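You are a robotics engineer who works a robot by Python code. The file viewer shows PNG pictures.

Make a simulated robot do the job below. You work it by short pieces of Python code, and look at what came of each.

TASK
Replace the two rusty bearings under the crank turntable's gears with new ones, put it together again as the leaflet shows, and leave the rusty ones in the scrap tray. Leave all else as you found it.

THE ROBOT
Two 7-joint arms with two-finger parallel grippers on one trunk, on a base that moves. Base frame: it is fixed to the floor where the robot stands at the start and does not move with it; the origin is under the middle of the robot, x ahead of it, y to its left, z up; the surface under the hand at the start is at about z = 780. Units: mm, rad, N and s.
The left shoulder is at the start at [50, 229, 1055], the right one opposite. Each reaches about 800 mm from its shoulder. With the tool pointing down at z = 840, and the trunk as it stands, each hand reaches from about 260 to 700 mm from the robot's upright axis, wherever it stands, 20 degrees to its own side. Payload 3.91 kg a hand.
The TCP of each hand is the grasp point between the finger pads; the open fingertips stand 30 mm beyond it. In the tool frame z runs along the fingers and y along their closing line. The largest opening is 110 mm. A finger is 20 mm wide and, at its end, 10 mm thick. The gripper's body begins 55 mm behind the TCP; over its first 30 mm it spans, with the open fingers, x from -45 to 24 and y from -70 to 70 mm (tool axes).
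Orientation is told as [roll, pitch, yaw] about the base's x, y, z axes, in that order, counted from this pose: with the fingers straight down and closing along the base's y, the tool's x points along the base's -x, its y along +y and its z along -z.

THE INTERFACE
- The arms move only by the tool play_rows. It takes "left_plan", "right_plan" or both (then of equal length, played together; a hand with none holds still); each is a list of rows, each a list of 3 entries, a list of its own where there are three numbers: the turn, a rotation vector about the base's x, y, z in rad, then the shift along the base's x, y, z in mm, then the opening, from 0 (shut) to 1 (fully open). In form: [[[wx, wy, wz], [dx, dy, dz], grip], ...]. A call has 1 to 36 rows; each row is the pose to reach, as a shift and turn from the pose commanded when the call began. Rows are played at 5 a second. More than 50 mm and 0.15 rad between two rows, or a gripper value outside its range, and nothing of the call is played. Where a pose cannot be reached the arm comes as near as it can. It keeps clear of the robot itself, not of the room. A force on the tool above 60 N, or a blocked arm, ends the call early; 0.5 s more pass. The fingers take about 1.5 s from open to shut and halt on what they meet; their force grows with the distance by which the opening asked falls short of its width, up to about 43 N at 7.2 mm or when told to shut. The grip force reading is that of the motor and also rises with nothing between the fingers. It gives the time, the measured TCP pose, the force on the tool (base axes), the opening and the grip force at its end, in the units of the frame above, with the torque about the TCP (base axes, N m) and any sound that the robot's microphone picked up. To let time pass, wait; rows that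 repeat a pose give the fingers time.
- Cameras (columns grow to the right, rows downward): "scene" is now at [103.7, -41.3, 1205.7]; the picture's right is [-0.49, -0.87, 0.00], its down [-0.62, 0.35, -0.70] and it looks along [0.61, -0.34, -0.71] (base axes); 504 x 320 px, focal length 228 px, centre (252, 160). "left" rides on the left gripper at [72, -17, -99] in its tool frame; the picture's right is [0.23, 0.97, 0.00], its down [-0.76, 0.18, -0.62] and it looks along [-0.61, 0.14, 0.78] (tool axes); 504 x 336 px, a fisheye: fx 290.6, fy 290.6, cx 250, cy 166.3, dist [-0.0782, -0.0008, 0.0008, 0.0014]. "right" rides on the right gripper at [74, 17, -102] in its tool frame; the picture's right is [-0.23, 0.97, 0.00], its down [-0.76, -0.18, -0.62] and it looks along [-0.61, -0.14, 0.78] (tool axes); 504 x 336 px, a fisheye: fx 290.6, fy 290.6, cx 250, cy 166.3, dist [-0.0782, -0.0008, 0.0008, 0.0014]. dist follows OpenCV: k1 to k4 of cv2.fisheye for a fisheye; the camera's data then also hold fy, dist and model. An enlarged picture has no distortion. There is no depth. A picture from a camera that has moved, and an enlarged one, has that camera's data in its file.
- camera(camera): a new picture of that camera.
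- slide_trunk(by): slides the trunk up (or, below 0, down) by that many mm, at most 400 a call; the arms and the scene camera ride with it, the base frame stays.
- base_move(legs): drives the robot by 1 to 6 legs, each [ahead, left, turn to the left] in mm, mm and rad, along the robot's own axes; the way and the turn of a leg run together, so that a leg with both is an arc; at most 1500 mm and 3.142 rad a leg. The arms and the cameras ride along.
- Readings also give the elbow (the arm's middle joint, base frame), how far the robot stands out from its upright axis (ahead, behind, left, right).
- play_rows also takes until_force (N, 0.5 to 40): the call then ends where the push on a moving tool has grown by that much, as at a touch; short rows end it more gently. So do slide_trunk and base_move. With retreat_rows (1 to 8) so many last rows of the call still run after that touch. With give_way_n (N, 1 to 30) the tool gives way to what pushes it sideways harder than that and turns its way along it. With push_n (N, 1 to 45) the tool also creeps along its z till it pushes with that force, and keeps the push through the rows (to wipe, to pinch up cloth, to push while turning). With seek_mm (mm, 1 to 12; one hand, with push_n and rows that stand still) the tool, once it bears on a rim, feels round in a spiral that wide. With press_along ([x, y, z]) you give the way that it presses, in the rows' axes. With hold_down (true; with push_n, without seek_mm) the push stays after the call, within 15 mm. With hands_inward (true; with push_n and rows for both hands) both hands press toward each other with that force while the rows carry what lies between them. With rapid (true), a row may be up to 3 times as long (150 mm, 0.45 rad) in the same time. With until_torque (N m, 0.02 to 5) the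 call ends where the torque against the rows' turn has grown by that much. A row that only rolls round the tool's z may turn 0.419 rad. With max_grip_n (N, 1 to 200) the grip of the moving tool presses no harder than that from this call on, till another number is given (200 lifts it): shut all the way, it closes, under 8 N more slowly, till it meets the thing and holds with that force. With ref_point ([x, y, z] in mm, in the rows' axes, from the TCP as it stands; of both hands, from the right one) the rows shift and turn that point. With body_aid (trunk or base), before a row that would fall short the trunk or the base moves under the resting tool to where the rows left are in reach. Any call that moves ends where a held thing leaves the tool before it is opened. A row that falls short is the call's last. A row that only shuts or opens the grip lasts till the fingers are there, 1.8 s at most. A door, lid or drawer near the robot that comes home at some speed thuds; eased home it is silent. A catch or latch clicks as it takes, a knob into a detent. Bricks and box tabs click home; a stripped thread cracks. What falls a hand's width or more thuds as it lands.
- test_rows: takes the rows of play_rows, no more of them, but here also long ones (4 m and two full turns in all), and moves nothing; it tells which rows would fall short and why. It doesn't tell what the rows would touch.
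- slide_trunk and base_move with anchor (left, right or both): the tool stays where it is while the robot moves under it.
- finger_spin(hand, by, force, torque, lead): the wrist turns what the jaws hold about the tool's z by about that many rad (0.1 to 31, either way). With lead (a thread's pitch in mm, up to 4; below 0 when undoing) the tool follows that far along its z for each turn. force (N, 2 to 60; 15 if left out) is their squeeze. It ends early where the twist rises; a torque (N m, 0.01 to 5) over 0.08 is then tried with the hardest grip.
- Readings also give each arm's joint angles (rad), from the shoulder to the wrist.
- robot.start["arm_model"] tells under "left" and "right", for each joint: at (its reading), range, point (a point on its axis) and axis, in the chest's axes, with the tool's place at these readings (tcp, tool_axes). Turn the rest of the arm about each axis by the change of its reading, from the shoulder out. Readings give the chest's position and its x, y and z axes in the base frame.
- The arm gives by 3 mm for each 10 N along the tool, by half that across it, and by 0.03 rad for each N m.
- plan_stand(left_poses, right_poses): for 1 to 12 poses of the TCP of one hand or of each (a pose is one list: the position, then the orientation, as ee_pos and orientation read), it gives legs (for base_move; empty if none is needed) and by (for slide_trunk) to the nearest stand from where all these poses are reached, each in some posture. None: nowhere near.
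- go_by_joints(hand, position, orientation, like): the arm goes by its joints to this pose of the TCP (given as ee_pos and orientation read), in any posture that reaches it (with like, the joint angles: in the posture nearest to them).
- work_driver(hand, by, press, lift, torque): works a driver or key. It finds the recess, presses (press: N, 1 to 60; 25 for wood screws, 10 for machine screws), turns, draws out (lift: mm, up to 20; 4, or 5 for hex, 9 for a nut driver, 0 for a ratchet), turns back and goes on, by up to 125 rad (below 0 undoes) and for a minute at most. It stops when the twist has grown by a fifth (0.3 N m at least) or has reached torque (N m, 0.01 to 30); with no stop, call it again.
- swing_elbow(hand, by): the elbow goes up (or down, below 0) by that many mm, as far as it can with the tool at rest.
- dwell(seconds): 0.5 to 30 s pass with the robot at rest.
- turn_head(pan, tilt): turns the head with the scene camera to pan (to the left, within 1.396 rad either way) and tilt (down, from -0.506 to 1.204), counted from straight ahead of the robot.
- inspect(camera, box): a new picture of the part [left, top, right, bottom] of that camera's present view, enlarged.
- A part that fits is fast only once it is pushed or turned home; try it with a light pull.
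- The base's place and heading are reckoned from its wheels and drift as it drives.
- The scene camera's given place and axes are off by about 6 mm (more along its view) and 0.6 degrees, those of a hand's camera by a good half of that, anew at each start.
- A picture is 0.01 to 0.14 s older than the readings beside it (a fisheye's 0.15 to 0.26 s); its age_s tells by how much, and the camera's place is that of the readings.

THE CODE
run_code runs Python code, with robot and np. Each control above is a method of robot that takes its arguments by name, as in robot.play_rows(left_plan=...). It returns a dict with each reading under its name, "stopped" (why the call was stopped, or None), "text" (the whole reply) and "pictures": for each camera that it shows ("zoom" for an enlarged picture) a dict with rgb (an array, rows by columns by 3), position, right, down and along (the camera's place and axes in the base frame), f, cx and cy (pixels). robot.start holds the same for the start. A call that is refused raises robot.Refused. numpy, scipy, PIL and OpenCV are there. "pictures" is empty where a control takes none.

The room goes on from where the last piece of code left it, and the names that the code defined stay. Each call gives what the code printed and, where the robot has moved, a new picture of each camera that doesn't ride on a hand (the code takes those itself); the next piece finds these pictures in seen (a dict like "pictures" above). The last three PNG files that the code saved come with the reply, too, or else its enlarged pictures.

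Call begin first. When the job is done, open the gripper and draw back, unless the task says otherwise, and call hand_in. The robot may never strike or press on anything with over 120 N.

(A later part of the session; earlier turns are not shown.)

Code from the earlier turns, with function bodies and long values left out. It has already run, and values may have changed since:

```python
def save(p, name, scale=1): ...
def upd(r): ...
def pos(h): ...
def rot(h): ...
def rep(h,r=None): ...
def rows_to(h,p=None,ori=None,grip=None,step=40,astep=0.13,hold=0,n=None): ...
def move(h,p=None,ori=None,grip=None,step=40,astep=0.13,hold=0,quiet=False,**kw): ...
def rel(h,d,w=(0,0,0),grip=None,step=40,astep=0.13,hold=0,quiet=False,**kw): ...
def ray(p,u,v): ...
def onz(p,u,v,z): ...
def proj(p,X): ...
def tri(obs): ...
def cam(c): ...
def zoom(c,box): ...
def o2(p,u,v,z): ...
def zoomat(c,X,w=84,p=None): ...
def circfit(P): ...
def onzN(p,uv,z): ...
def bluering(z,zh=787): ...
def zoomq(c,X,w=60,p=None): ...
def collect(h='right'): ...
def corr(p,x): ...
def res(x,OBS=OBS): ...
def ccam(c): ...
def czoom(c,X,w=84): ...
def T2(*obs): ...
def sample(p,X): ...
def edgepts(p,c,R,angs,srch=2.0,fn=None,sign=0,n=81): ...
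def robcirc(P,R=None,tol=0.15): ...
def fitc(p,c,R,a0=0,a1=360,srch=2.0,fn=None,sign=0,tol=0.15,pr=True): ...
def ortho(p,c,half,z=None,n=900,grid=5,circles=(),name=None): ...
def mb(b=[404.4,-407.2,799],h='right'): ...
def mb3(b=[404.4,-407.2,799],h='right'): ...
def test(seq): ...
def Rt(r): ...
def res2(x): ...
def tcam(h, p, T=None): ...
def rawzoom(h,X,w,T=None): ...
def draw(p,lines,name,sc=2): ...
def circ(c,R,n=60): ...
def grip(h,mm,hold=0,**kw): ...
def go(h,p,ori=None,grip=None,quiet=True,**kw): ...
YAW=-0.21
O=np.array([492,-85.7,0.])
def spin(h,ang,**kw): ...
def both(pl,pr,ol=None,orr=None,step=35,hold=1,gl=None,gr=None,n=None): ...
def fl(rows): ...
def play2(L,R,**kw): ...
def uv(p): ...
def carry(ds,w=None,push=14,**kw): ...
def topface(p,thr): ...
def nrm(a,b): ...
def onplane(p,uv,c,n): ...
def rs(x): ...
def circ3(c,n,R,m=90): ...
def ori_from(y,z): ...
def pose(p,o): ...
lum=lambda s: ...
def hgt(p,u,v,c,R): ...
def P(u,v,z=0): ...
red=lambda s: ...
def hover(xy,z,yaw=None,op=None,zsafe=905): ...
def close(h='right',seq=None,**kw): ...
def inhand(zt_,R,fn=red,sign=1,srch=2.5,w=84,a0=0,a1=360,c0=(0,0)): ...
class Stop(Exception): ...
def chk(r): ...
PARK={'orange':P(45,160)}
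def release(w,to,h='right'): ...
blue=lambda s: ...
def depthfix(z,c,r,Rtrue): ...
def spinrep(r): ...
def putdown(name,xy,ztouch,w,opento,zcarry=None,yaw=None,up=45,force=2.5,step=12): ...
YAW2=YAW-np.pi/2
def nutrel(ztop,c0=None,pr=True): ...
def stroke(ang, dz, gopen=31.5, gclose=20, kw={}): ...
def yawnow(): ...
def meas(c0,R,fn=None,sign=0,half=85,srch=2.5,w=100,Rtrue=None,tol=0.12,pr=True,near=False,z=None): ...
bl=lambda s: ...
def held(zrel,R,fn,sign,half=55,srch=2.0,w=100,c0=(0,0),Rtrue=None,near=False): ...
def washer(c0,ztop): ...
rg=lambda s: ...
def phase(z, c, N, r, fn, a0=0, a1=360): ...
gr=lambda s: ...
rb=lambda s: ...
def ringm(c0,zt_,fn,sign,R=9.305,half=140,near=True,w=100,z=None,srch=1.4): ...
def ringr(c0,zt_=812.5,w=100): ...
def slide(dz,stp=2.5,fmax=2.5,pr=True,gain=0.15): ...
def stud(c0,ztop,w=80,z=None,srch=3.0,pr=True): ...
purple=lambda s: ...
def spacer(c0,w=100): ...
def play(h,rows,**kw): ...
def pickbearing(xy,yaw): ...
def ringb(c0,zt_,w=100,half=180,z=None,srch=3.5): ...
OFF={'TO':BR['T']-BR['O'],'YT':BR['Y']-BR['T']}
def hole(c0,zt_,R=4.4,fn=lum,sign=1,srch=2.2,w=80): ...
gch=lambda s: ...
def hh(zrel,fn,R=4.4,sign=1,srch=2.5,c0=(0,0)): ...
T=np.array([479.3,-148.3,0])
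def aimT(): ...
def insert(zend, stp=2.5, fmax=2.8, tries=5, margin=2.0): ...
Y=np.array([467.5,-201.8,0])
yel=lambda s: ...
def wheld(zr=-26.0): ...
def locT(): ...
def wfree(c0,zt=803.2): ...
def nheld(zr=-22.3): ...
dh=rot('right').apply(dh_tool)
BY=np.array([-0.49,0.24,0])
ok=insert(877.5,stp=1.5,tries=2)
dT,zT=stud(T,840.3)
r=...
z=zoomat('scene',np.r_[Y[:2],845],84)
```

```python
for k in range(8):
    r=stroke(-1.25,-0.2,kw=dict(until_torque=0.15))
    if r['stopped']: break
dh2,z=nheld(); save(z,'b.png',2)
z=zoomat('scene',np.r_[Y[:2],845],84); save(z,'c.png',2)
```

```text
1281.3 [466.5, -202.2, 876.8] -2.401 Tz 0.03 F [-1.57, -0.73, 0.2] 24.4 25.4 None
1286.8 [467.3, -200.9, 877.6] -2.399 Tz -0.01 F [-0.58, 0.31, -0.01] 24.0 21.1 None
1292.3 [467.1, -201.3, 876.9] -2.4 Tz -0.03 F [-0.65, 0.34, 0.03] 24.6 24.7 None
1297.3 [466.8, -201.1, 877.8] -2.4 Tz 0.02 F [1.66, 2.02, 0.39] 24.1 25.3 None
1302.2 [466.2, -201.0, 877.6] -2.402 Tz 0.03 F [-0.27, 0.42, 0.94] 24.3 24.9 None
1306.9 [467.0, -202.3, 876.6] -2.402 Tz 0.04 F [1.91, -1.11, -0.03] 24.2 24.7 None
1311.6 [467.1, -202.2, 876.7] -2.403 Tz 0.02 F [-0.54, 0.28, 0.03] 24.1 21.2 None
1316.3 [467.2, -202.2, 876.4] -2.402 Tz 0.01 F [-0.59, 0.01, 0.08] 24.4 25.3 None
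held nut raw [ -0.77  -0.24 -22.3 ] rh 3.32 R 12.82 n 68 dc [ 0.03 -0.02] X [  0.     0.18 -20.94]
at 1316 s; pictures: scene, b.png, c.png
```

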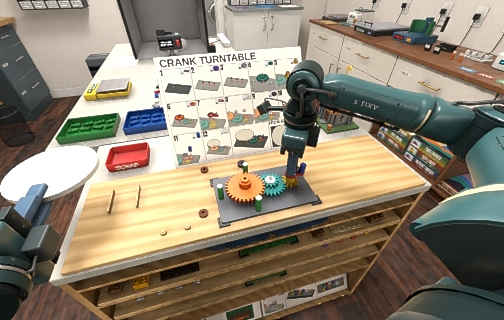

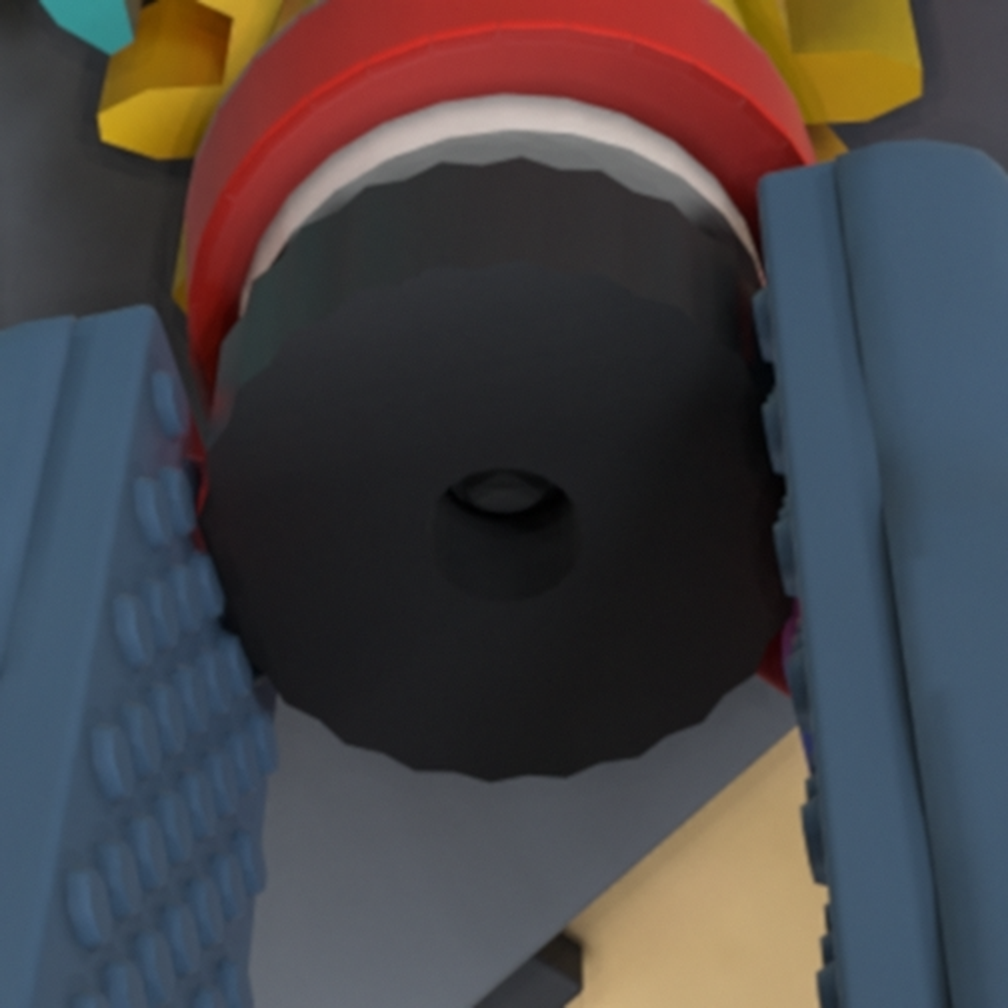

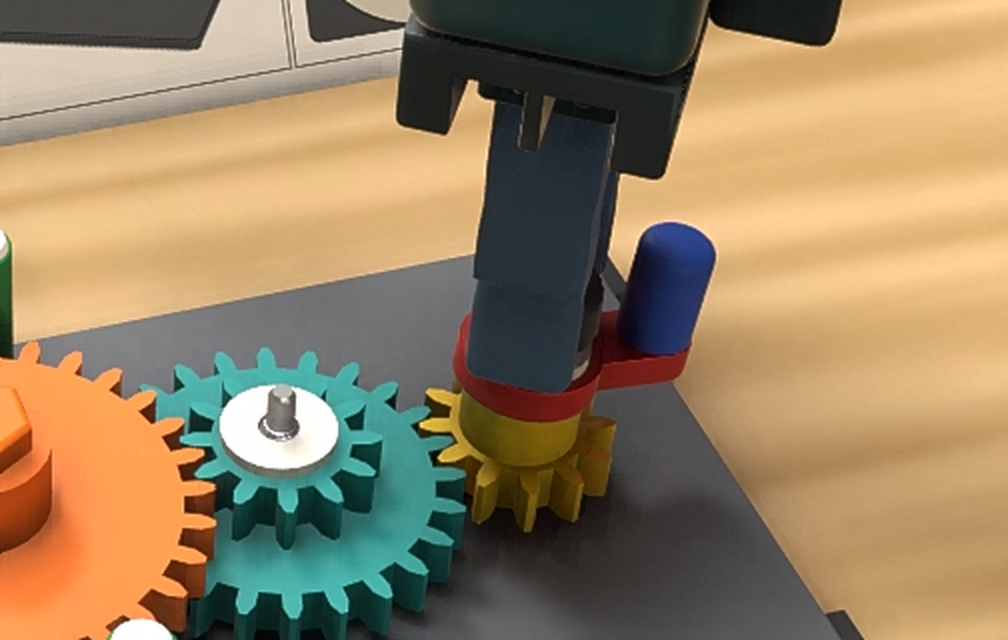

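```python
tot=13.12
for k in range(13):
    r=stroke(-1.25,-0.2,kw=dict(until_torque=0.12))
    if r['stopped']: break
    tot+=1.25
print(tot)
dh2,z=nheld(); save(z,'b.png',2)
z=zoomat('scene',np.r_[Y[:2],845],84); save(z,'c.png',2)
```

```text
1320.8 [467.5, -201.0, 875.5] -2.4 Tz 0.0 F [-0.58, 0.54, 0.33] 24.4 25.1 None
1325.5 [467.1, -201.7, 877.5] -2.401 Tz 0.03 F [0.2, -0.03, 0.02] 24.2 24.9 None
1330.0 [467.3, -201.9, 876.4] -2.404 Tz -0.02 F [1.88, 2.46, -0.11] 24.6 25.3 None
1334.6 [466.6, -202.7, 875.1] -2.406 Tz -0.01 F [-0.6, 0.26, -0.08] 23.9 25.3 None
1339.3 [466.4, -202.0, 875.1] -2.403 Tz 0.02 F [0.6, -0.89, 0.19] 24.4 25.4 None
1344.1 [466.6, -202.1, 875.9] -2.402 Tz 0.02 F [0.57, 1.16, 0.55] 24.6 25.5 None
1348.5 [466.4, -202.0, 877.0] -2.4 Tz -0.01 F [-0.24, -0.29, 0.01] 24.0 24.2 None
1353.0 [466.4, -202.0, 876.7] -2.399 Tz 0.03 F [-2.31, 0.35, -0.11] 24.4 25.6 None
1357.7 [466.8, -202.3, 874.0] -2.401 Tz 0.03 F [-0.41, 0.35, -0.04] 23.9 25.5 None
1361.8 [466.9, -202.5, 873.8] -1.673 Tz -0.17 F None 24.1 24.4 stopped in row 4 (right hand): the torque grew by the amount asked; the commanded pose is now the measured one
24.369999999999997
held nut raw [ -0.61  -0.52 -22.3 ] rh 3.07 R 12.82 n 69 dc [0.14 0.28] X [ -0.3    0.32 -20.91]
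at 1362 s; pictures: scene, b.png, c.png
```

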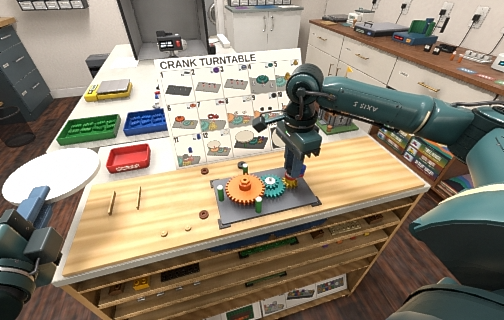

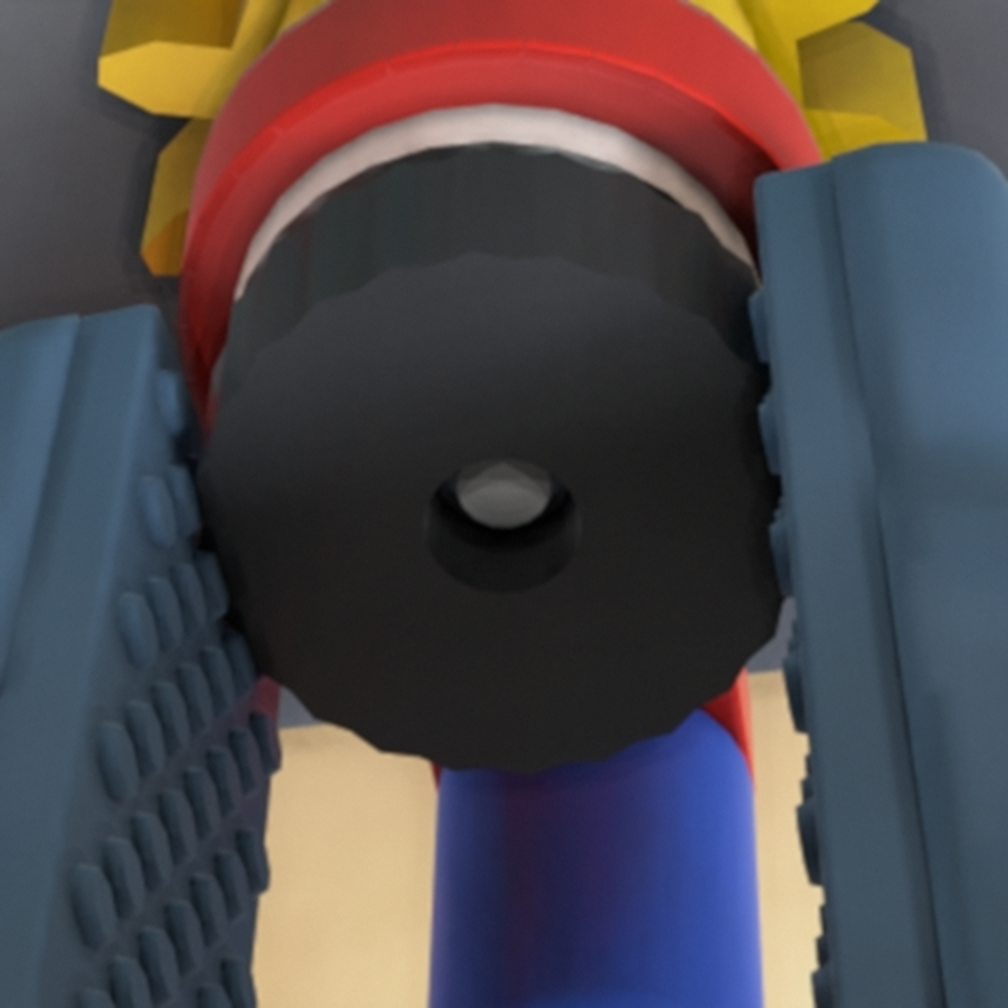

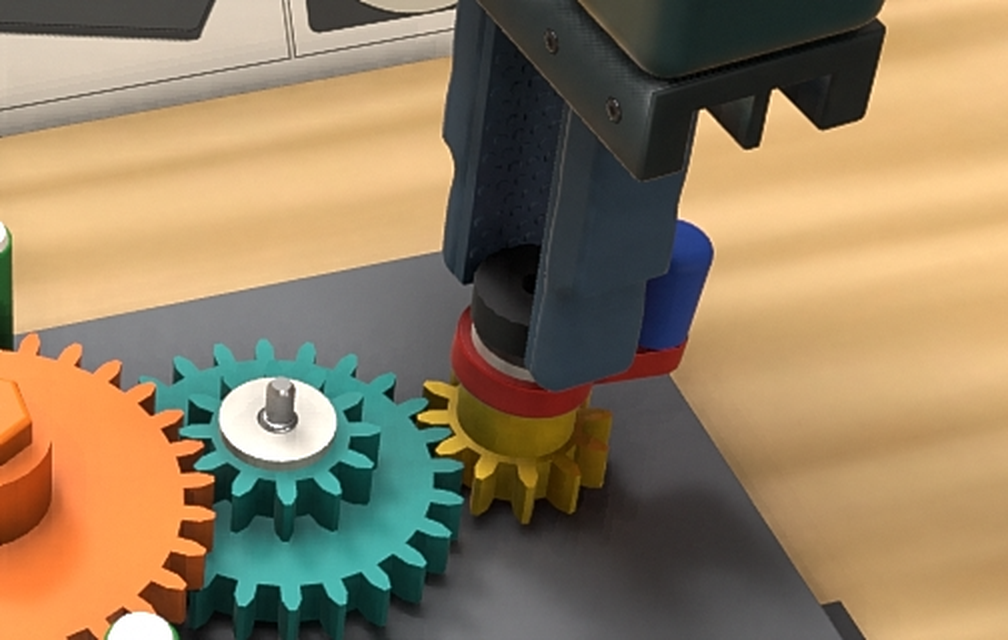

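```python
rel('right',(0,0,0),grip=15/110,hold=2)
for k in range(10):
    r=rel('right',(0,0,-0.01),w=(0,0,-0.07),hold=3,quiet=True)
    ts=[r['right_wrist_torque'][2]]
    for j in range(2):
        ts.append(rel('right',(0,0,0),hold=0,quiet=True)['right_wrist_torque'][2])
    print(r['right_orientation'][2],ts,r['right_mean force'],r['right_opening'],r['right_grasp_force'],[l for l in r['text'].split('\n') if 'sound' in l.lower() or 'heard' in l.lower()])
    if abs(np.mean(ts))>0.29: break
```

```text
right t 1362.5 pos [466.9, -202.5, 873.8] ori [-0.002, 0.001, -1.675] F [0.9, 0.2, -0.3] T [-0.01, 0.01, -0.07] open 23.8 gf 41.5 stop None
-1.732 [0.17, 0.19, 0.21] [0.0, -0.51, 0.06] 23.8 41.5 []
-1.799 [0.24, 0.25, 0.26] [-0.21, -0.21, 0.31] 23.8 41.8 []
-1.876 [0.23, 0.21, 0.25] [-0.26, 0.17, -0.2] 23.8 42.0 []
-1.941 [0.28, 0.2, 0.15] [-0.02, -0.51, -0.06] 23.8 42.2 []
-2.009 [0.37, 0.37, 0.32] [-2.23, 1.07, -0.06] 23.8 41.9 []
at 1370 s; pictures: scene
```

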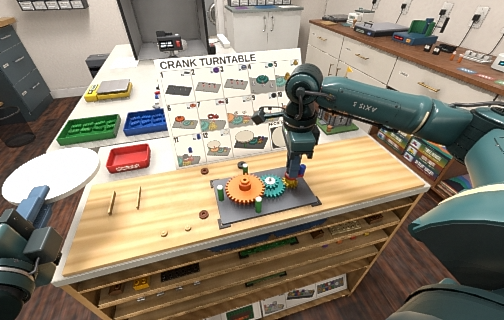

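```python
r=play('right',[[(0,0,0),(0,0,0),m/110] for m in (20,23,27,32,32)]); rep('right')
rel('right',(0,0,30),step=6,hold=1,grip=36/110)
go('right',[Y[0],Y[1],908],[0,0,YAW2])
d,z=nutrel(853.3,Y); save(z,'a.png',2)
dT,zT=stud(T,840.3)
p=cam('right'); save(p,'b.png',2)
z=zoomat('scene',np.r_[T[:2],820],170); save(z,'c.png',2)
```

```text
right t 1371.4 pos [467.7, -202.4, 874.7] ori [-0.005, 0.003, -2.015] F [-0.8, 0.2, -0.2] T [-0.01, 0.01, 0.0] open 32.5 gf 0.1 stop None
right t 1372.8 pos [467.0, -203.6, 904.7] ori [-0.005, 0.003, -2.015] F [0.3, -0.4, -0.2] T [-0.05, -0.02, 0.04] open 35.9 gf 0.1 stop None
nut [ 467.04 -201.98  854.31] R 12.76 3.29 n 94 dc [-0.    0.03] rel [ -1.06  -1.27 -54.66]
stud [ 478.37 -148.63  840.3 ] R 2.02 sc 10.5 rel [ 10.27  52.09 -68.67]
at 1374 s; pictures: scene, a.png, b.png, c.png
```

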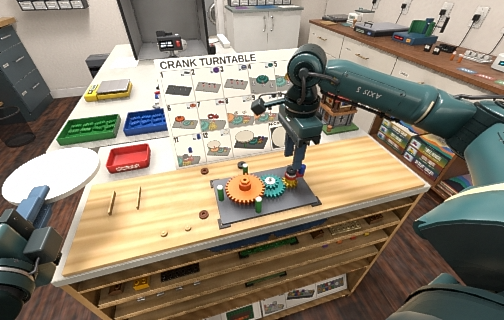

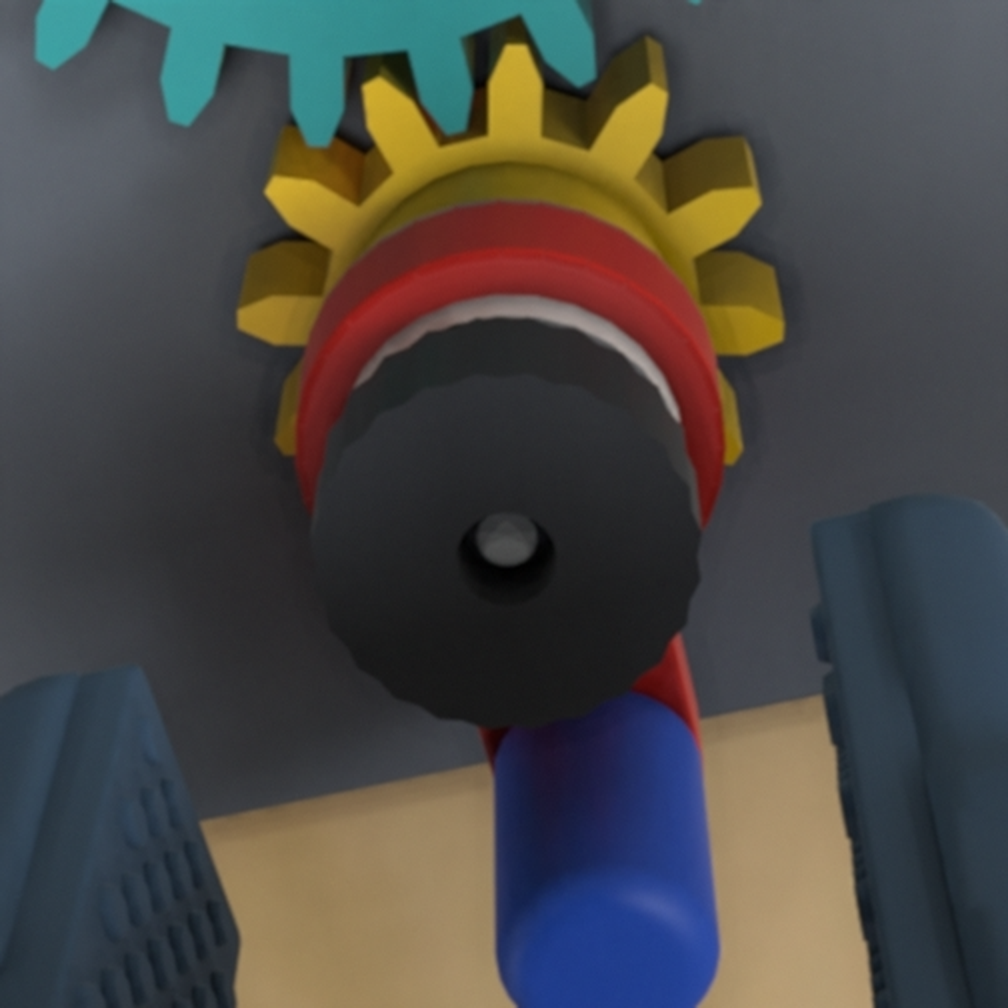

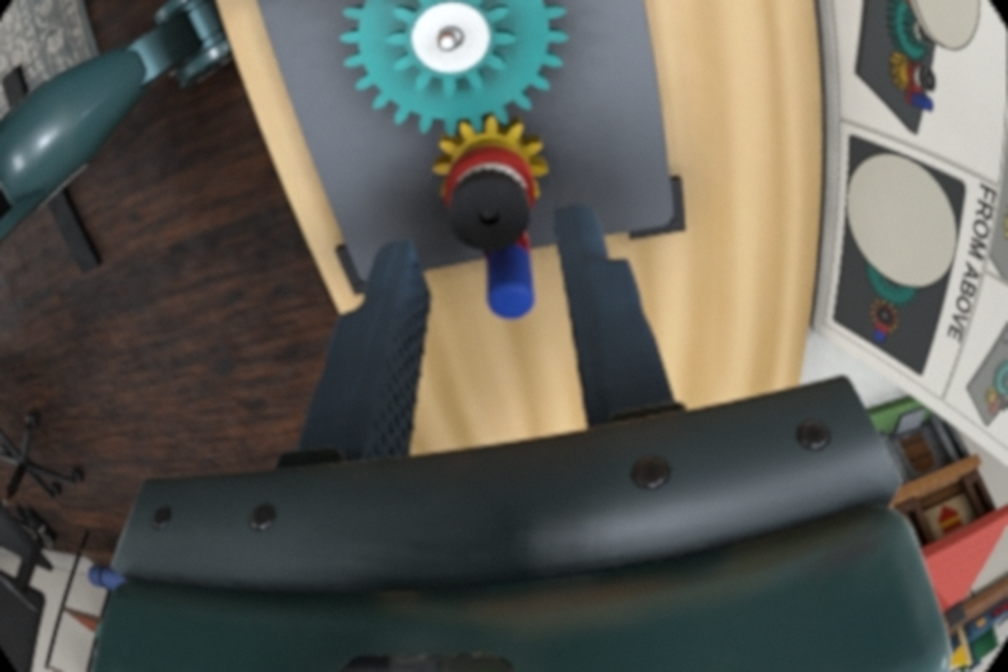

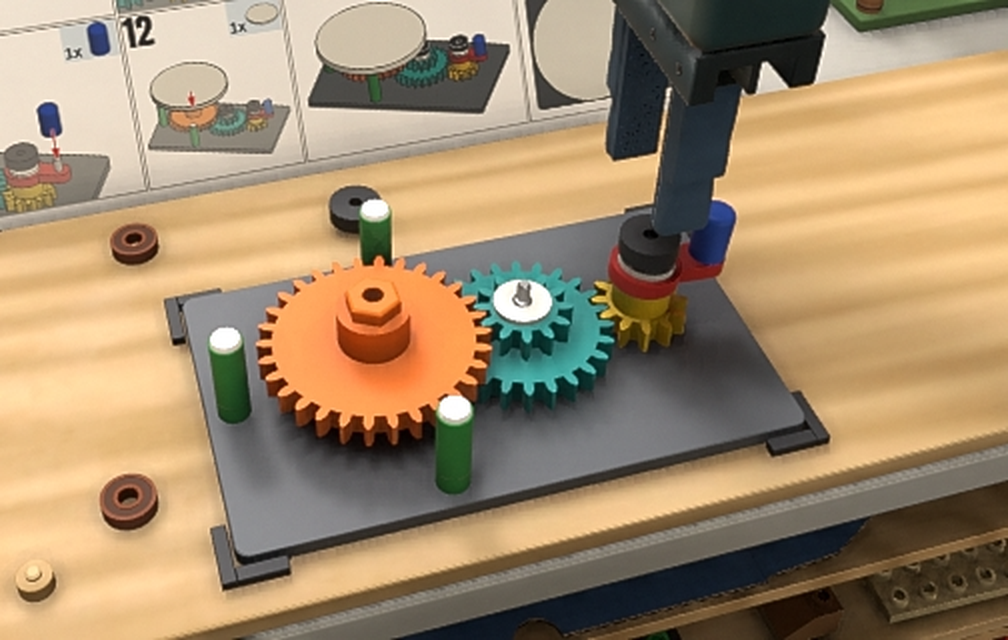

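```python
rel('right',(0,0,10),step=10,quiet=True)
move('right',[Y[0]+40,Y[1]+20,918],[0,0,-0.3],step=20,astep=0.12,quiet=True)
hover(PARK['nutT'],862,-0.3,op=38,zsafe=915)
d,z=nutrel(804,PARK['nutT']); c=z['ch'].copy()
rel('right',(d[0]+0.2,d[1],-26),step=7,hold=2)
d,z=nutrel(804,c)
rel('right',(d[0]+0.2,d[1],d[2]+22.0),step=4,hold=2)
d,z=nutrel(804,c); save(z,'a.png',2)
```

```text
right t 1381.2 pos [594.0, -129.4, 861.0] ori [-0.001, 0.0, -0.3] F [0.1, 0.5, 0.3] T [-0.03, 0.0, 0.01] open 37.8 gf 0.1 stop None
nut [ 594.75 -127.04  804.58] R 12.73 3.25 n 107 dc [-0.03 -0.05] rel [ -0.21   1.63 -57.16]
right t 1382.5 pos [595.0, -127.4, 836.4] ori [-0.001, 0.0, -0.3] F [0.8, -0.7, -0.3] T [0.01, -0.01, 0.0] open 37.8 gf 0.1 stop None
nut [ 595.37 -127.45  804.12] R 12.69 3.26 n 105 dc [-0.02  0.01] rel [ -0.84  -0.84 -31.82]
right t 1383.6 pos [594.7, -127.9, 827.4] ori [-0.001, 0.0, -0.3] F [-0.1, -0.8, 0.0] T [-0.01, 0.04, 0.0] open 37.8 gf 0.1 stop None
nut [ 594.94 -127.14  804.73] R 12.75 3.27 n 107 dc [-0.02  0.  ] rel [ -1.12   0.62 -22.06]
at 1384 s; pictures: scene, a.png
```

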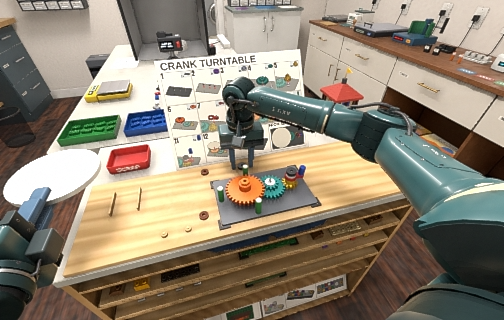

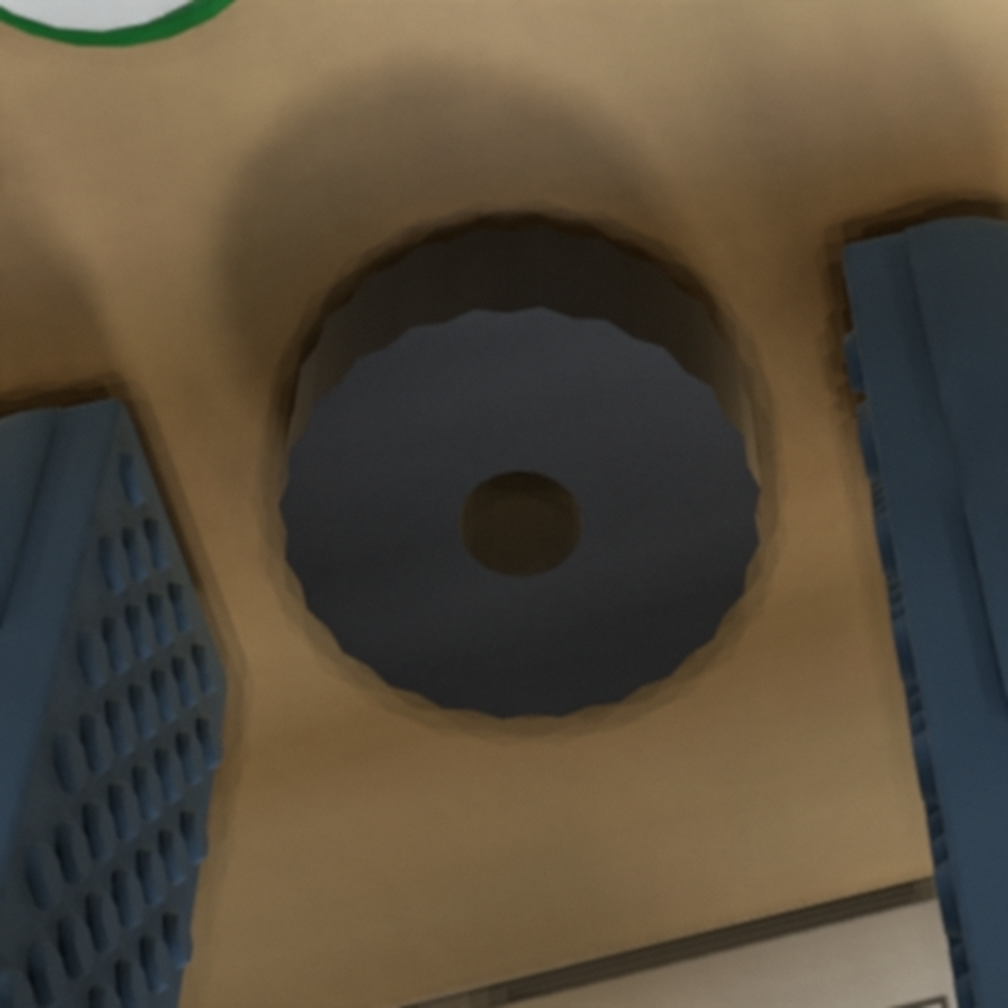

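```python
rel('right',(-0.9,0.4,0),hold=2)
d,z=nutrel(804,c)
close('right',seq=[33,30,27,24])
rel('right',(0,0,12),step=2.5,hold=2)
dh,z=nheld(); save(z,'a.png',2)
dh_tool=rot('right').inv().apply(dh); print(dh_tool)
rel('right',(0,0,65),step=10,quiet=True)
move('right',[T[0],T[1],904],[0,0,YAW],step=15,astep=0.1,quiet=True)
go('right',[T[0],T[1],882],[0,0,YAW])
dh=rot('right').apply(dh_tool); print(dh)
dh2,z=nheld(); save(z,'b.png',2)
dO,zO=hole(O,850.3)
dN,zN=nutrel(853.3,Y)
print('via O',dO[:2]+OFF['TO'][:2]-dh[:2],'via Y nut',dN[:2]-OFF['YT'][:2]-dh[:2],dO,dN)
```

```text
right t 1384.3 pos [594.9, -127.4, 826.3] ori [-0.001, 0.0, -0.3] F [-0.7, 0.1, 0.4] T [0.01, 0.03, -0.02] open 37.8 gf 0.1 stop None
nut [ 594.98 -127.07  804.4 ] R 12.72 3.26 n 106 dc [-0.01 -0.01] rel [ -0.13  -0.31 -22.09]
right t 1386.3 pos [595.0, -127.5, 826.1] ori [-0.001, 0.0, -0.3] F [0.1, 0.3, -0.2] T [-0.01, 0.02, -0.04] open 24.0 gf 41.9 stop None
   mean [0.09, 0.05, -0.01]
right t 1387.8 pos [593.8, -126.1, 838.0] ori [-0.001, 0.001, -0.301] F [0.2, 0.6, -0.7] T [-0.03, 0.02, -0.02] open 24.0 gf 42.3 stop None
held nut raw [  0.37  -0.4  -22.3 ] rh 3.28 R 12.72 n 70 dc [-0.02 -0.01] X [  0.17  -0.28 -21.94]
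[  0.27  -0.2  -21.94]
[  0.24  -0.14 -21.94]
held nut raw [  0.48  -0.22 -22.3 ] rh 3.27 R 12.73 n 70 dc [-0.04  0.  ] X [  0.18  -0.07 -21.8 ]
circle [493.73 -84.66] z 850.3 R 4.43 e 0.029 180 / 180
   X [493.73 -84.66 850.3 ] rel [ 12.43  63.1  -34.34]
Traceback (most recent call last):
  File "code158", line 13, in <module>
    dN,zN=nutrel(853.3,Y)
          ~~~~~~^^^^^^^^^
  File "code67", line 8, in nutrel
    ch,rh=fitc(z,np.array([c0[0],c0[1],ztop]),3.27,srch=2.6,fn=lum,sign=1,pr=False,tol=0.12)
          ~~~~^^^^^^^^^^^^^^^^^^^^^^^^^^^^^^^^^^^^^^^^^^^^^^^^^^^^^^^^^^^^^^^^^^^^^^^^^^^^^^
  File "code17", line 37, in fitc
    cc,r,e,inl=robcirc(P,R,tol)
               ~~~~~~~^^^^^^^^^
  File "code17", line 28, in robcirc
    I=rng.choice(len(P),3,replace=False)
ValueError: a must be a positive integer unless no samples are taken
at 1393 s; pictures: scene, a.png, b.png
```

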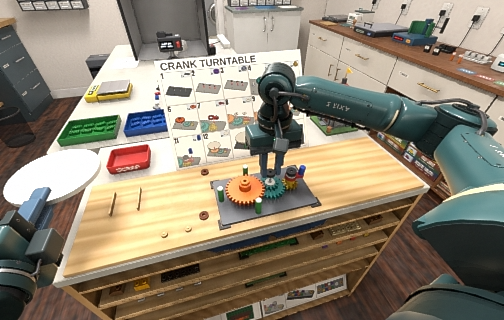

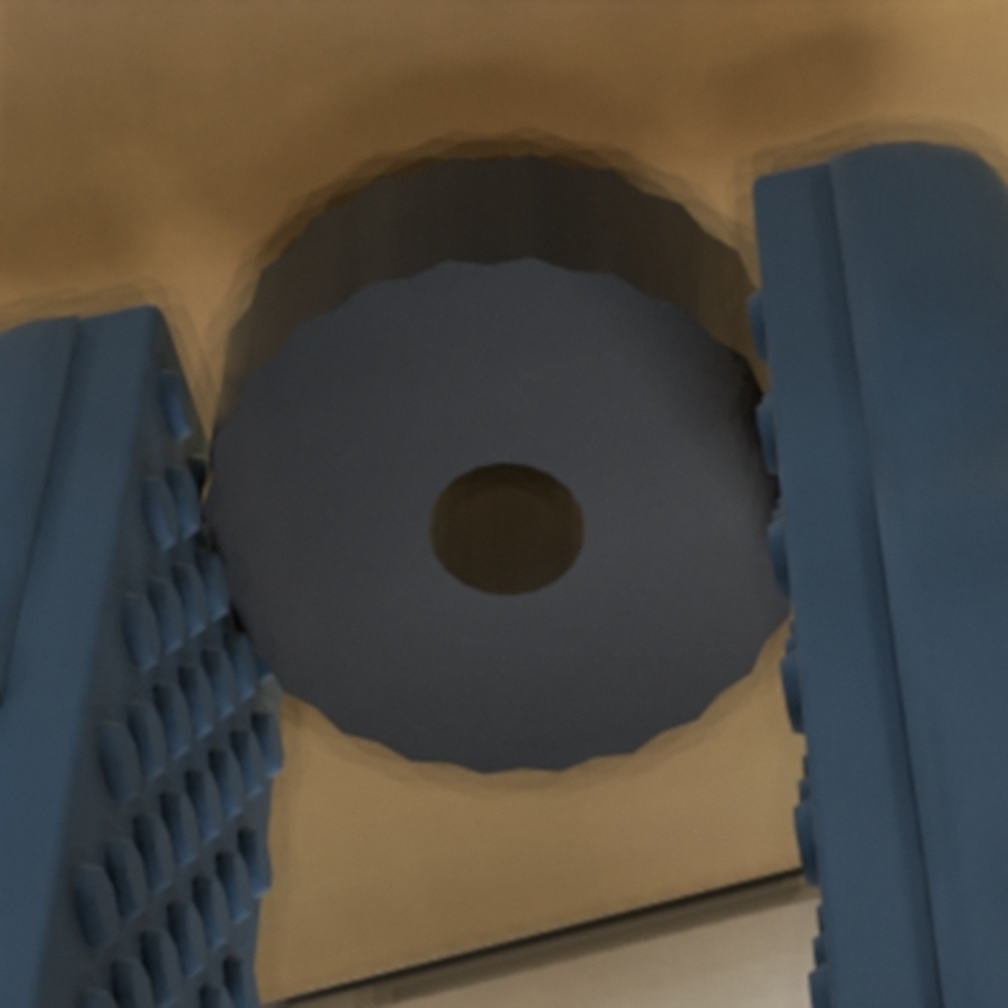

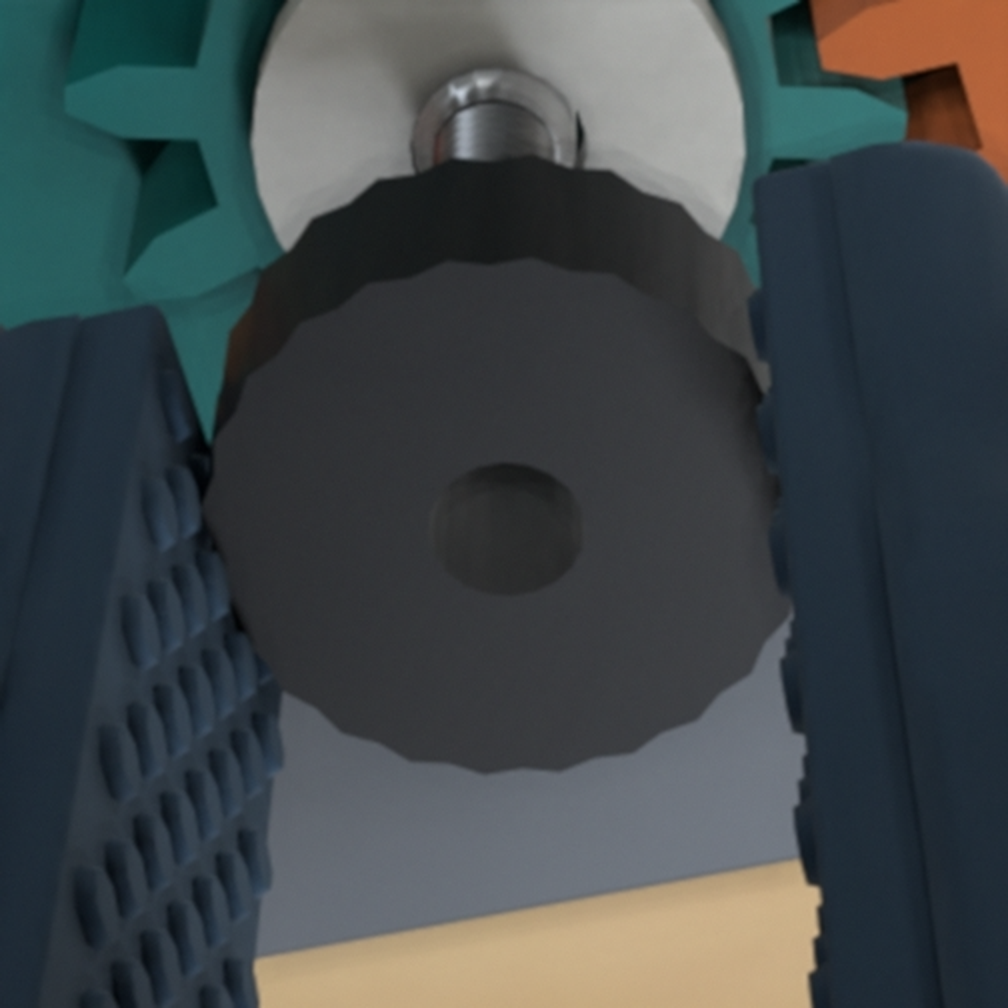

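```python
def locT2():
    dO,zO=hole(O,850.3); cp=zO['position']-zO['tcp']
    s=4.383/zO['r']; dO2=cp+(dO-cp)*s
    a=dO2[:2]+OFF['TO'][:2]+[0.14,0.05]
    zw=rawzoom('right',np.r_[T[:2],830.3],80)
    yw=np.degrees(yawnow())
    c0=np.r_[zw['tcp'][:2]+a,830.3]
    Pn=edgepts(zw,c0,12,np.radians(yw+np.arange(95,245,2.)),1.5,fn=lambda s:s.min(1),sign=-1)
    cc,R_,e,inl=robcirc(Pn,12,0.08)
    X=depthfix(zw,np.r_[cc,830.3],R_,12.0)-zw['tcp']
    print('via O',a,'z',dO2[2]-10,'washer R %.2f n %d'%(R_,inl.sum()),'raw',cc-zw['tcp'][:2],'fix',X)
    return a,zw
a,zw=locT2(); print('err',a-dh[:2],pos('right')); save(zw,'a.png',2)
```

```text
circle [493.73 -84.66] z 850.3 R 4.43 e 0.026 180 / 180
   X [493.73 -84.66 850.3 ] rel [ 12.43  63.1  -34.34]
via O [-1.55  0.08] z -42.910557790509614 washer R 11.70 n 51 raw [-2.63  0.53] fix [ -0.81  -0.37 -58.44]
err [-1.79  0.22] [ 480.  -148.   884.3]
at 1393 s; pictures: a.png
```

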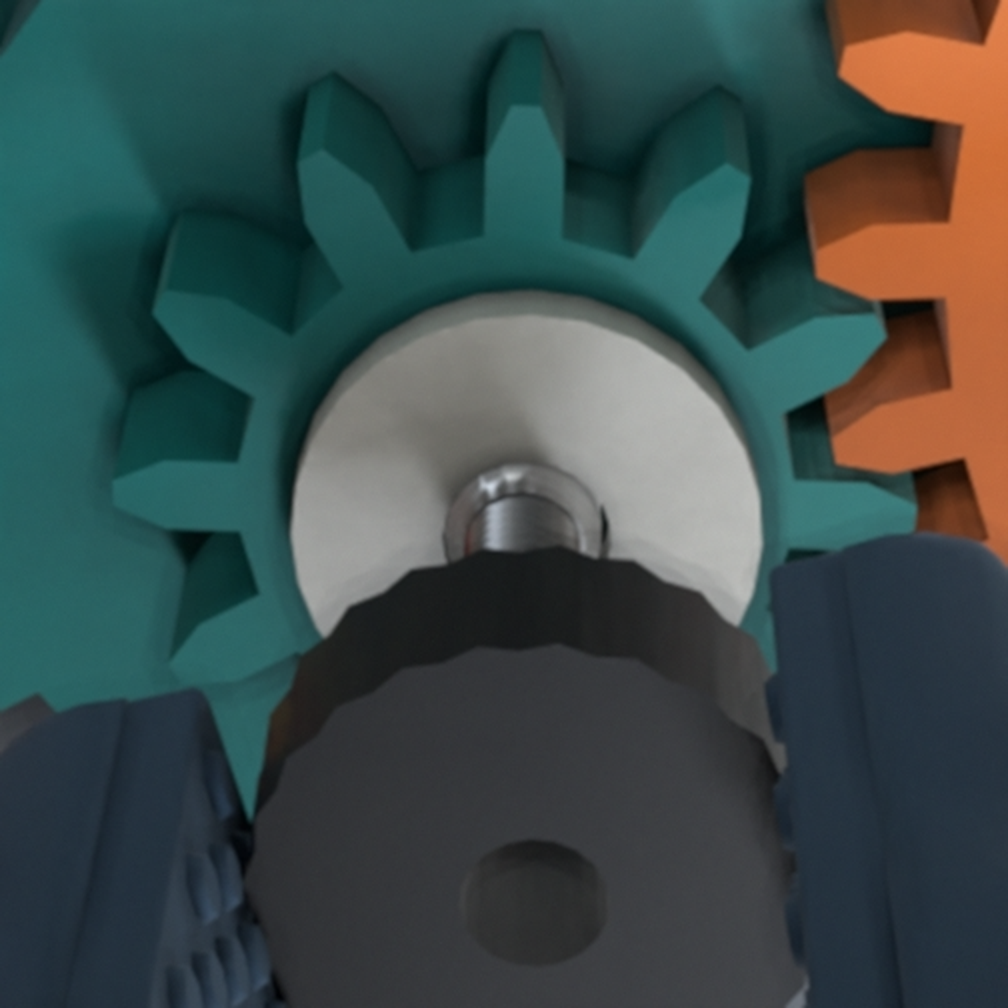

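```python
rel('right',(-1.7,0.2,-6.8),step=3,hold=2)
a,zw=locT2(); print('err',a-dh[:2],pos('right')); save(zw,'a.png',2)
```

```text
right t 1393.9 pos [477.9, -147.8, 876.9] ori [0.005, 0.0, -0.211] F [-0.7, -0.2, -0.3] T [0.0, -0.01, -0.01] open 24.0 gf 42.1 stop None
circle [492.36 -85.47] z 850.3 R 4.38 e 0.028 177 / 180
   X [492.36 -85.47 850.3 ] rel [ 13.56  61.7  -26.54]
via O [ 0.47 -1.03] z -36.54345884864969 washer R 11.78 n 42 raw [-1.17 -0.28] fix [  0.16  -0.94 -49.34]
err [ 0.22 -0.89] [ 477.9 -147.8  876.9]
at 1394 s; pictures: scene, a.png
```

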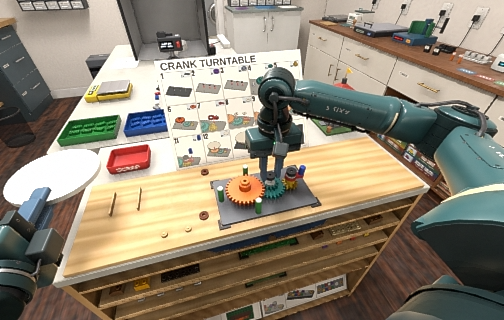

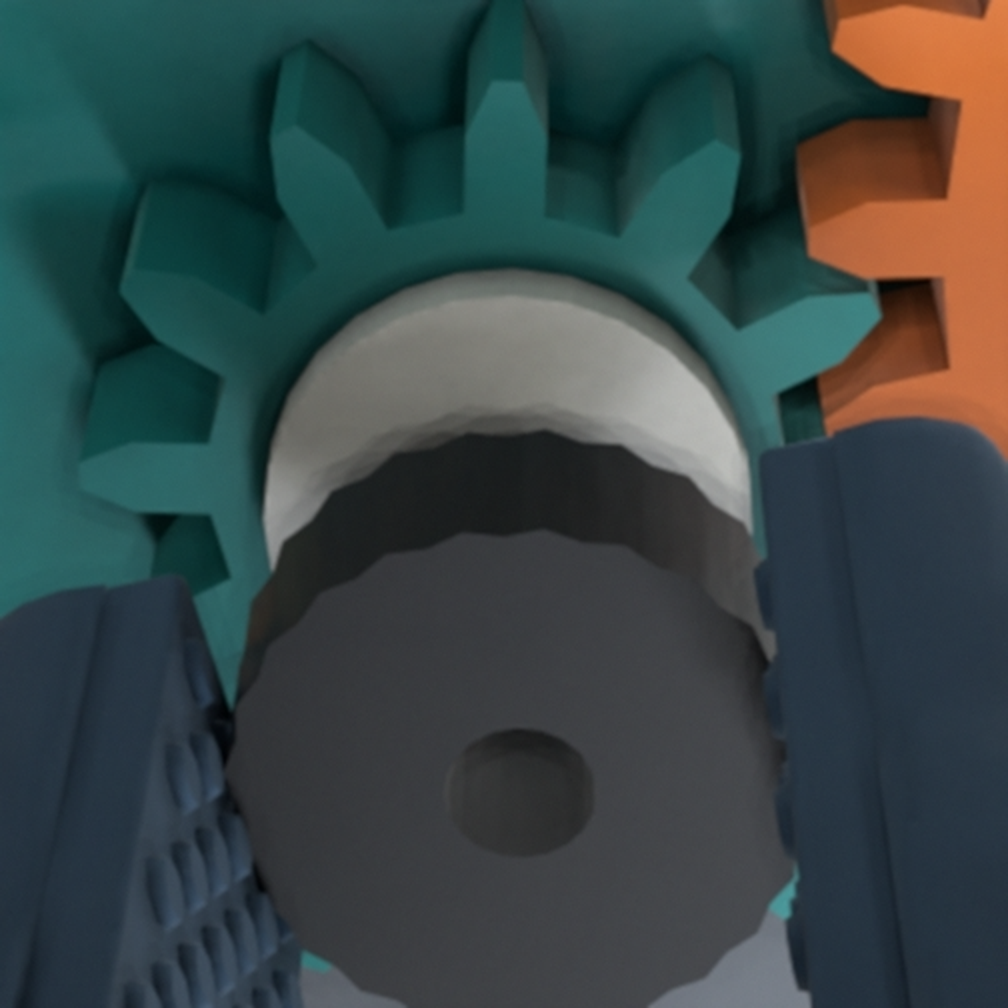

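```python
rel('right',(0.1,-0.75,0),hold=2)
ok=insert(868.0,stp=1.5,tries=2); print(ok)
r=rel('right',(0,0,-2.5),step=0.5,until_force=3)
a,zw=locT2(); print('err',a-dh[:2],pos('right'))
dh2,z=nheld(); save(z,'b.png',2)
z=zoomat('scene',np.r_[T[:2],840],84); save(z,'c.png',2)
```

```text
right t 1394.6 pos [478.7, -149.2, 875.9] ori [0.005, 0.0, -0.211] F [0.0, 0.6, -0.4] T [0.01, 0.03, 0.01] open 24.0 gf 41.8 stop None
874.8 [478.9, -149.4, 875.7] [0.19 0.05 0.14] [0.04, 0.01, -0.02]
873.1 [479.2, -147.9, 872.6] [-0.1  -0.13 -0.24] [-0.03, 0.02, -0.02]
871.6 [479.0, -147.8, 872.1] [-0.47  0.49  1.38] [0.02, 0.04, 0.0]
870.7 [479.0, -148.0, 872.1] [-0.46 -0.05 -0.13] [0.03, 0.03, 0.01]
870.2 [478.6, -149.5, 870.9] [-2.59  1.02  0.43] [-0.01, 0.07, -0.05]
True
right t 1401.2 pos [478.3, -148.9, 868.5] ori [0.005, 0.003, -0.209] F [-1.9, 1.3, -0.5] T [-0.11, 0.07, 0.0] open 24.0 gf 42.4 stop stopped in row 4 (right hand): the force on the tool changed by as much as was asked; the commanded pose now lies on the row's line, as far along as the tool got
circle [493.06 -85.46] z 850.3 R 4.38 e 0.028 180 / 180
   X [493.06 -85.46 850.3 ] rel [ 13.48  62.76 -18.42]
via O [0.35 0.01] z -28.39197390412967 washer R 11.78 n 51 raw [-1.29  0.85] fix [  0.07   0.2  -41.14]
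err [0.11 0.15] [ 478.3 -148.9  868.5]
held nut raw [  0.41  -0.19 -22.3 ] rh 3.26 R 12.72 n 70 dc [-0.05 -0.04] X [  0.16  -0.07 -21.87]
at 1401 s; pictures: scene, b.png, c.png
```

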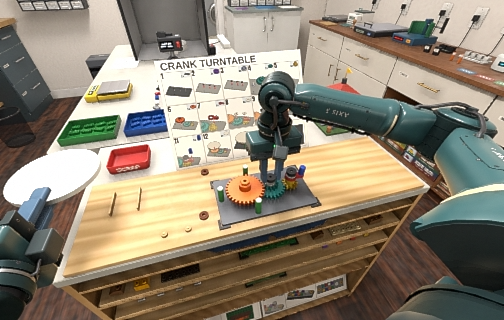

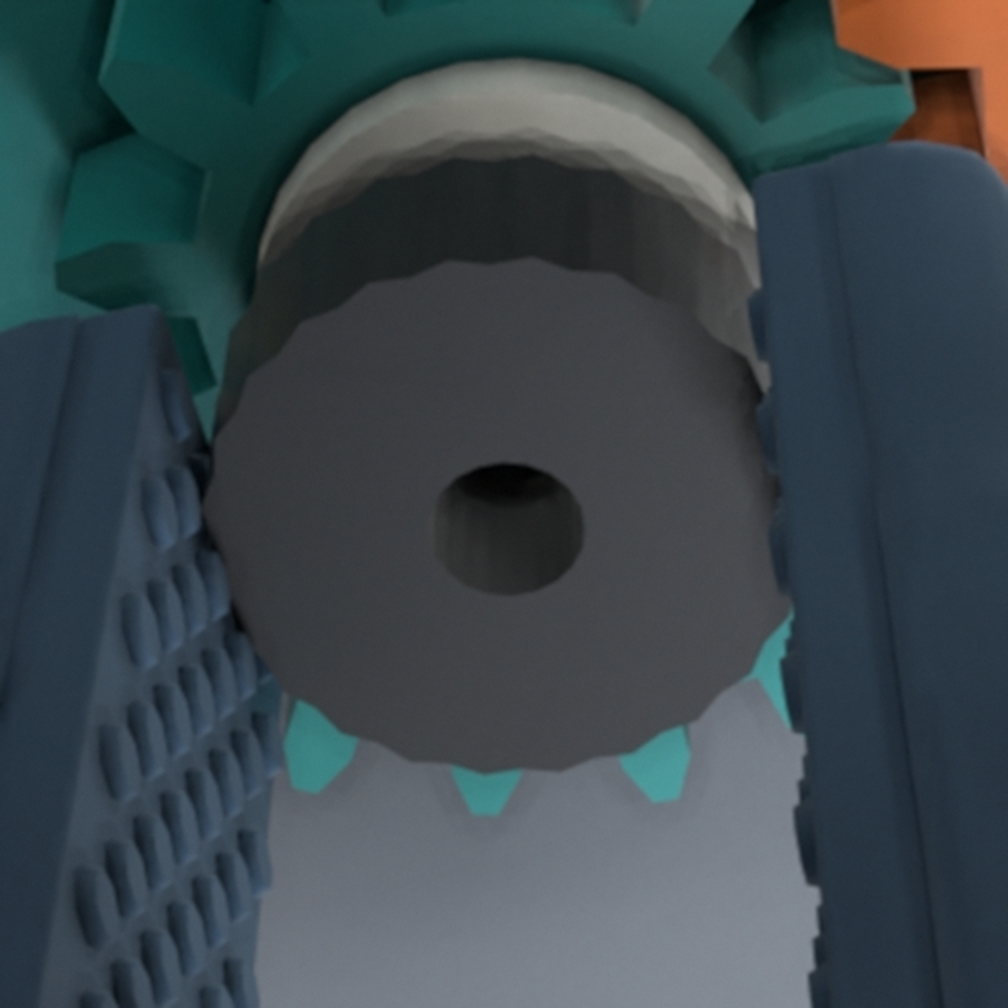

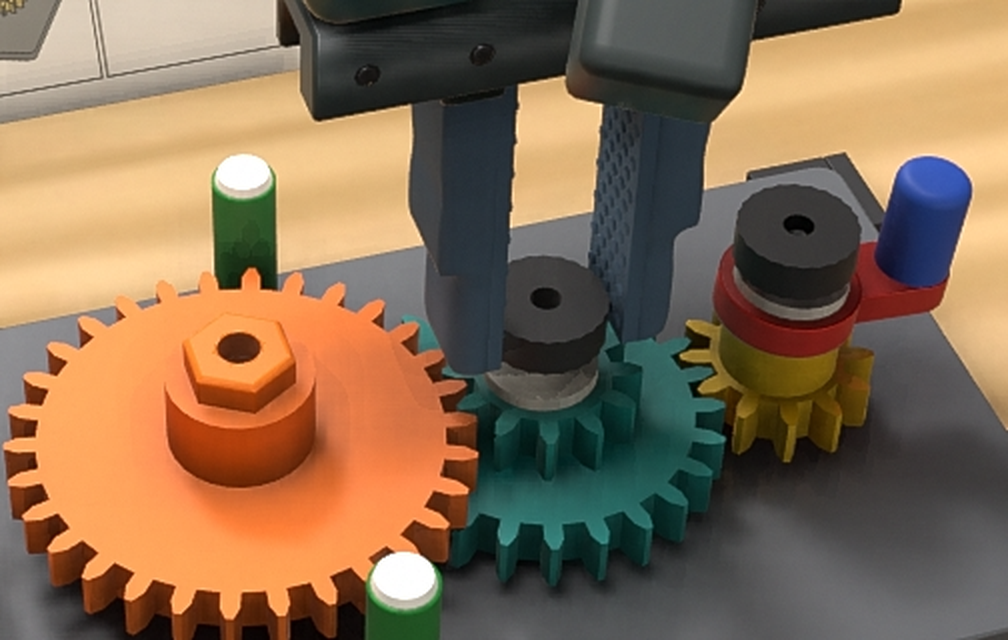

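```python
r=rel('right',(-0.2,0.15,-0.3),w=(0,0,-1.3),astep=0.12,grip=20/110,hold=2,until_torque=0.15); print(r.get('right_mean force'))
tot=1.3
if not r['stopped']:
  for k in range(9):
    r=stroke(-1.25,-0.2,kw=dict(until_torque=0.12))
    if r['stopped']: break
    tot+=1.25
print(tot)
dh2,z=nheld(); save(z,'b.png',2)
z=zoomat('scene',np.r_[T[:2],840],84); save(z,'c.png',2)
```

```text
right t 1403.9 pos [478.5, -148.7, 868.3] ori [0.006, 0.006, -1.511] F [0.8, 1.8, 0.0] T [0.02, -0.01, 0.02] open 24.2 gf 22.3 stop None
[1.39, 1.11, 0.19]
1408.7 [479.0, -148.5, 868.7] -1.515 Tz 0.03 F [0.6, 0.38, 0.49] 24.2 25.4 None
1413.1 [479.1, -148.6, 868.3] -1.516 Tz 0.04 F [-2.31, -0.01, 0.38] 24.4 24.8 None
1417.6 [478.5, -148.3, 867.7] -1.516 Tz 0.0 F [2.88, -1.54, 0.04] 23.8 24.5 None
1422.1 [479.2, -149.5, 868.0] -1.516 Tz 0.03 F [0.61, -0.68, 0.56] 24.5 25.2 None
1426.7 [478.0, -149.0, 867.6] -1.516 Tz 0.01 F [-0.42, -0.52, -0.51] 24.1 25.4 None
1431.2 [478.0, -149.1, 867.1] -1.517 Tz 0.0 F [-1.26, -2.04, 0.14] 24.1 25.2 None
1436.0 [478.9, -149.0, 867.0] -1.514 Tz 0.02 F [-0.21, -0.27, -0.17] 24.6 25.0 None
1440.6 [479.2, -149.6, 868.4] -1.517 Tz 0.03 F [-2.42, -1.72, 0.09] 24.2 20.8 None
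1445.3 [479.1, -148.7, 867.9] -1.517 Tz 0.01 F [1.96, 2.87, 0.29] 24.4 25.5 None
12.55
held nut raw [ -0.33  -0.27 -22.3 ] rh 3.32 R 12.75 n 60 dc [-0.02  0.03] X [ -0.24   0.18 -21.57]
at 1445 s; pictures: scene, b.png, c.png
```

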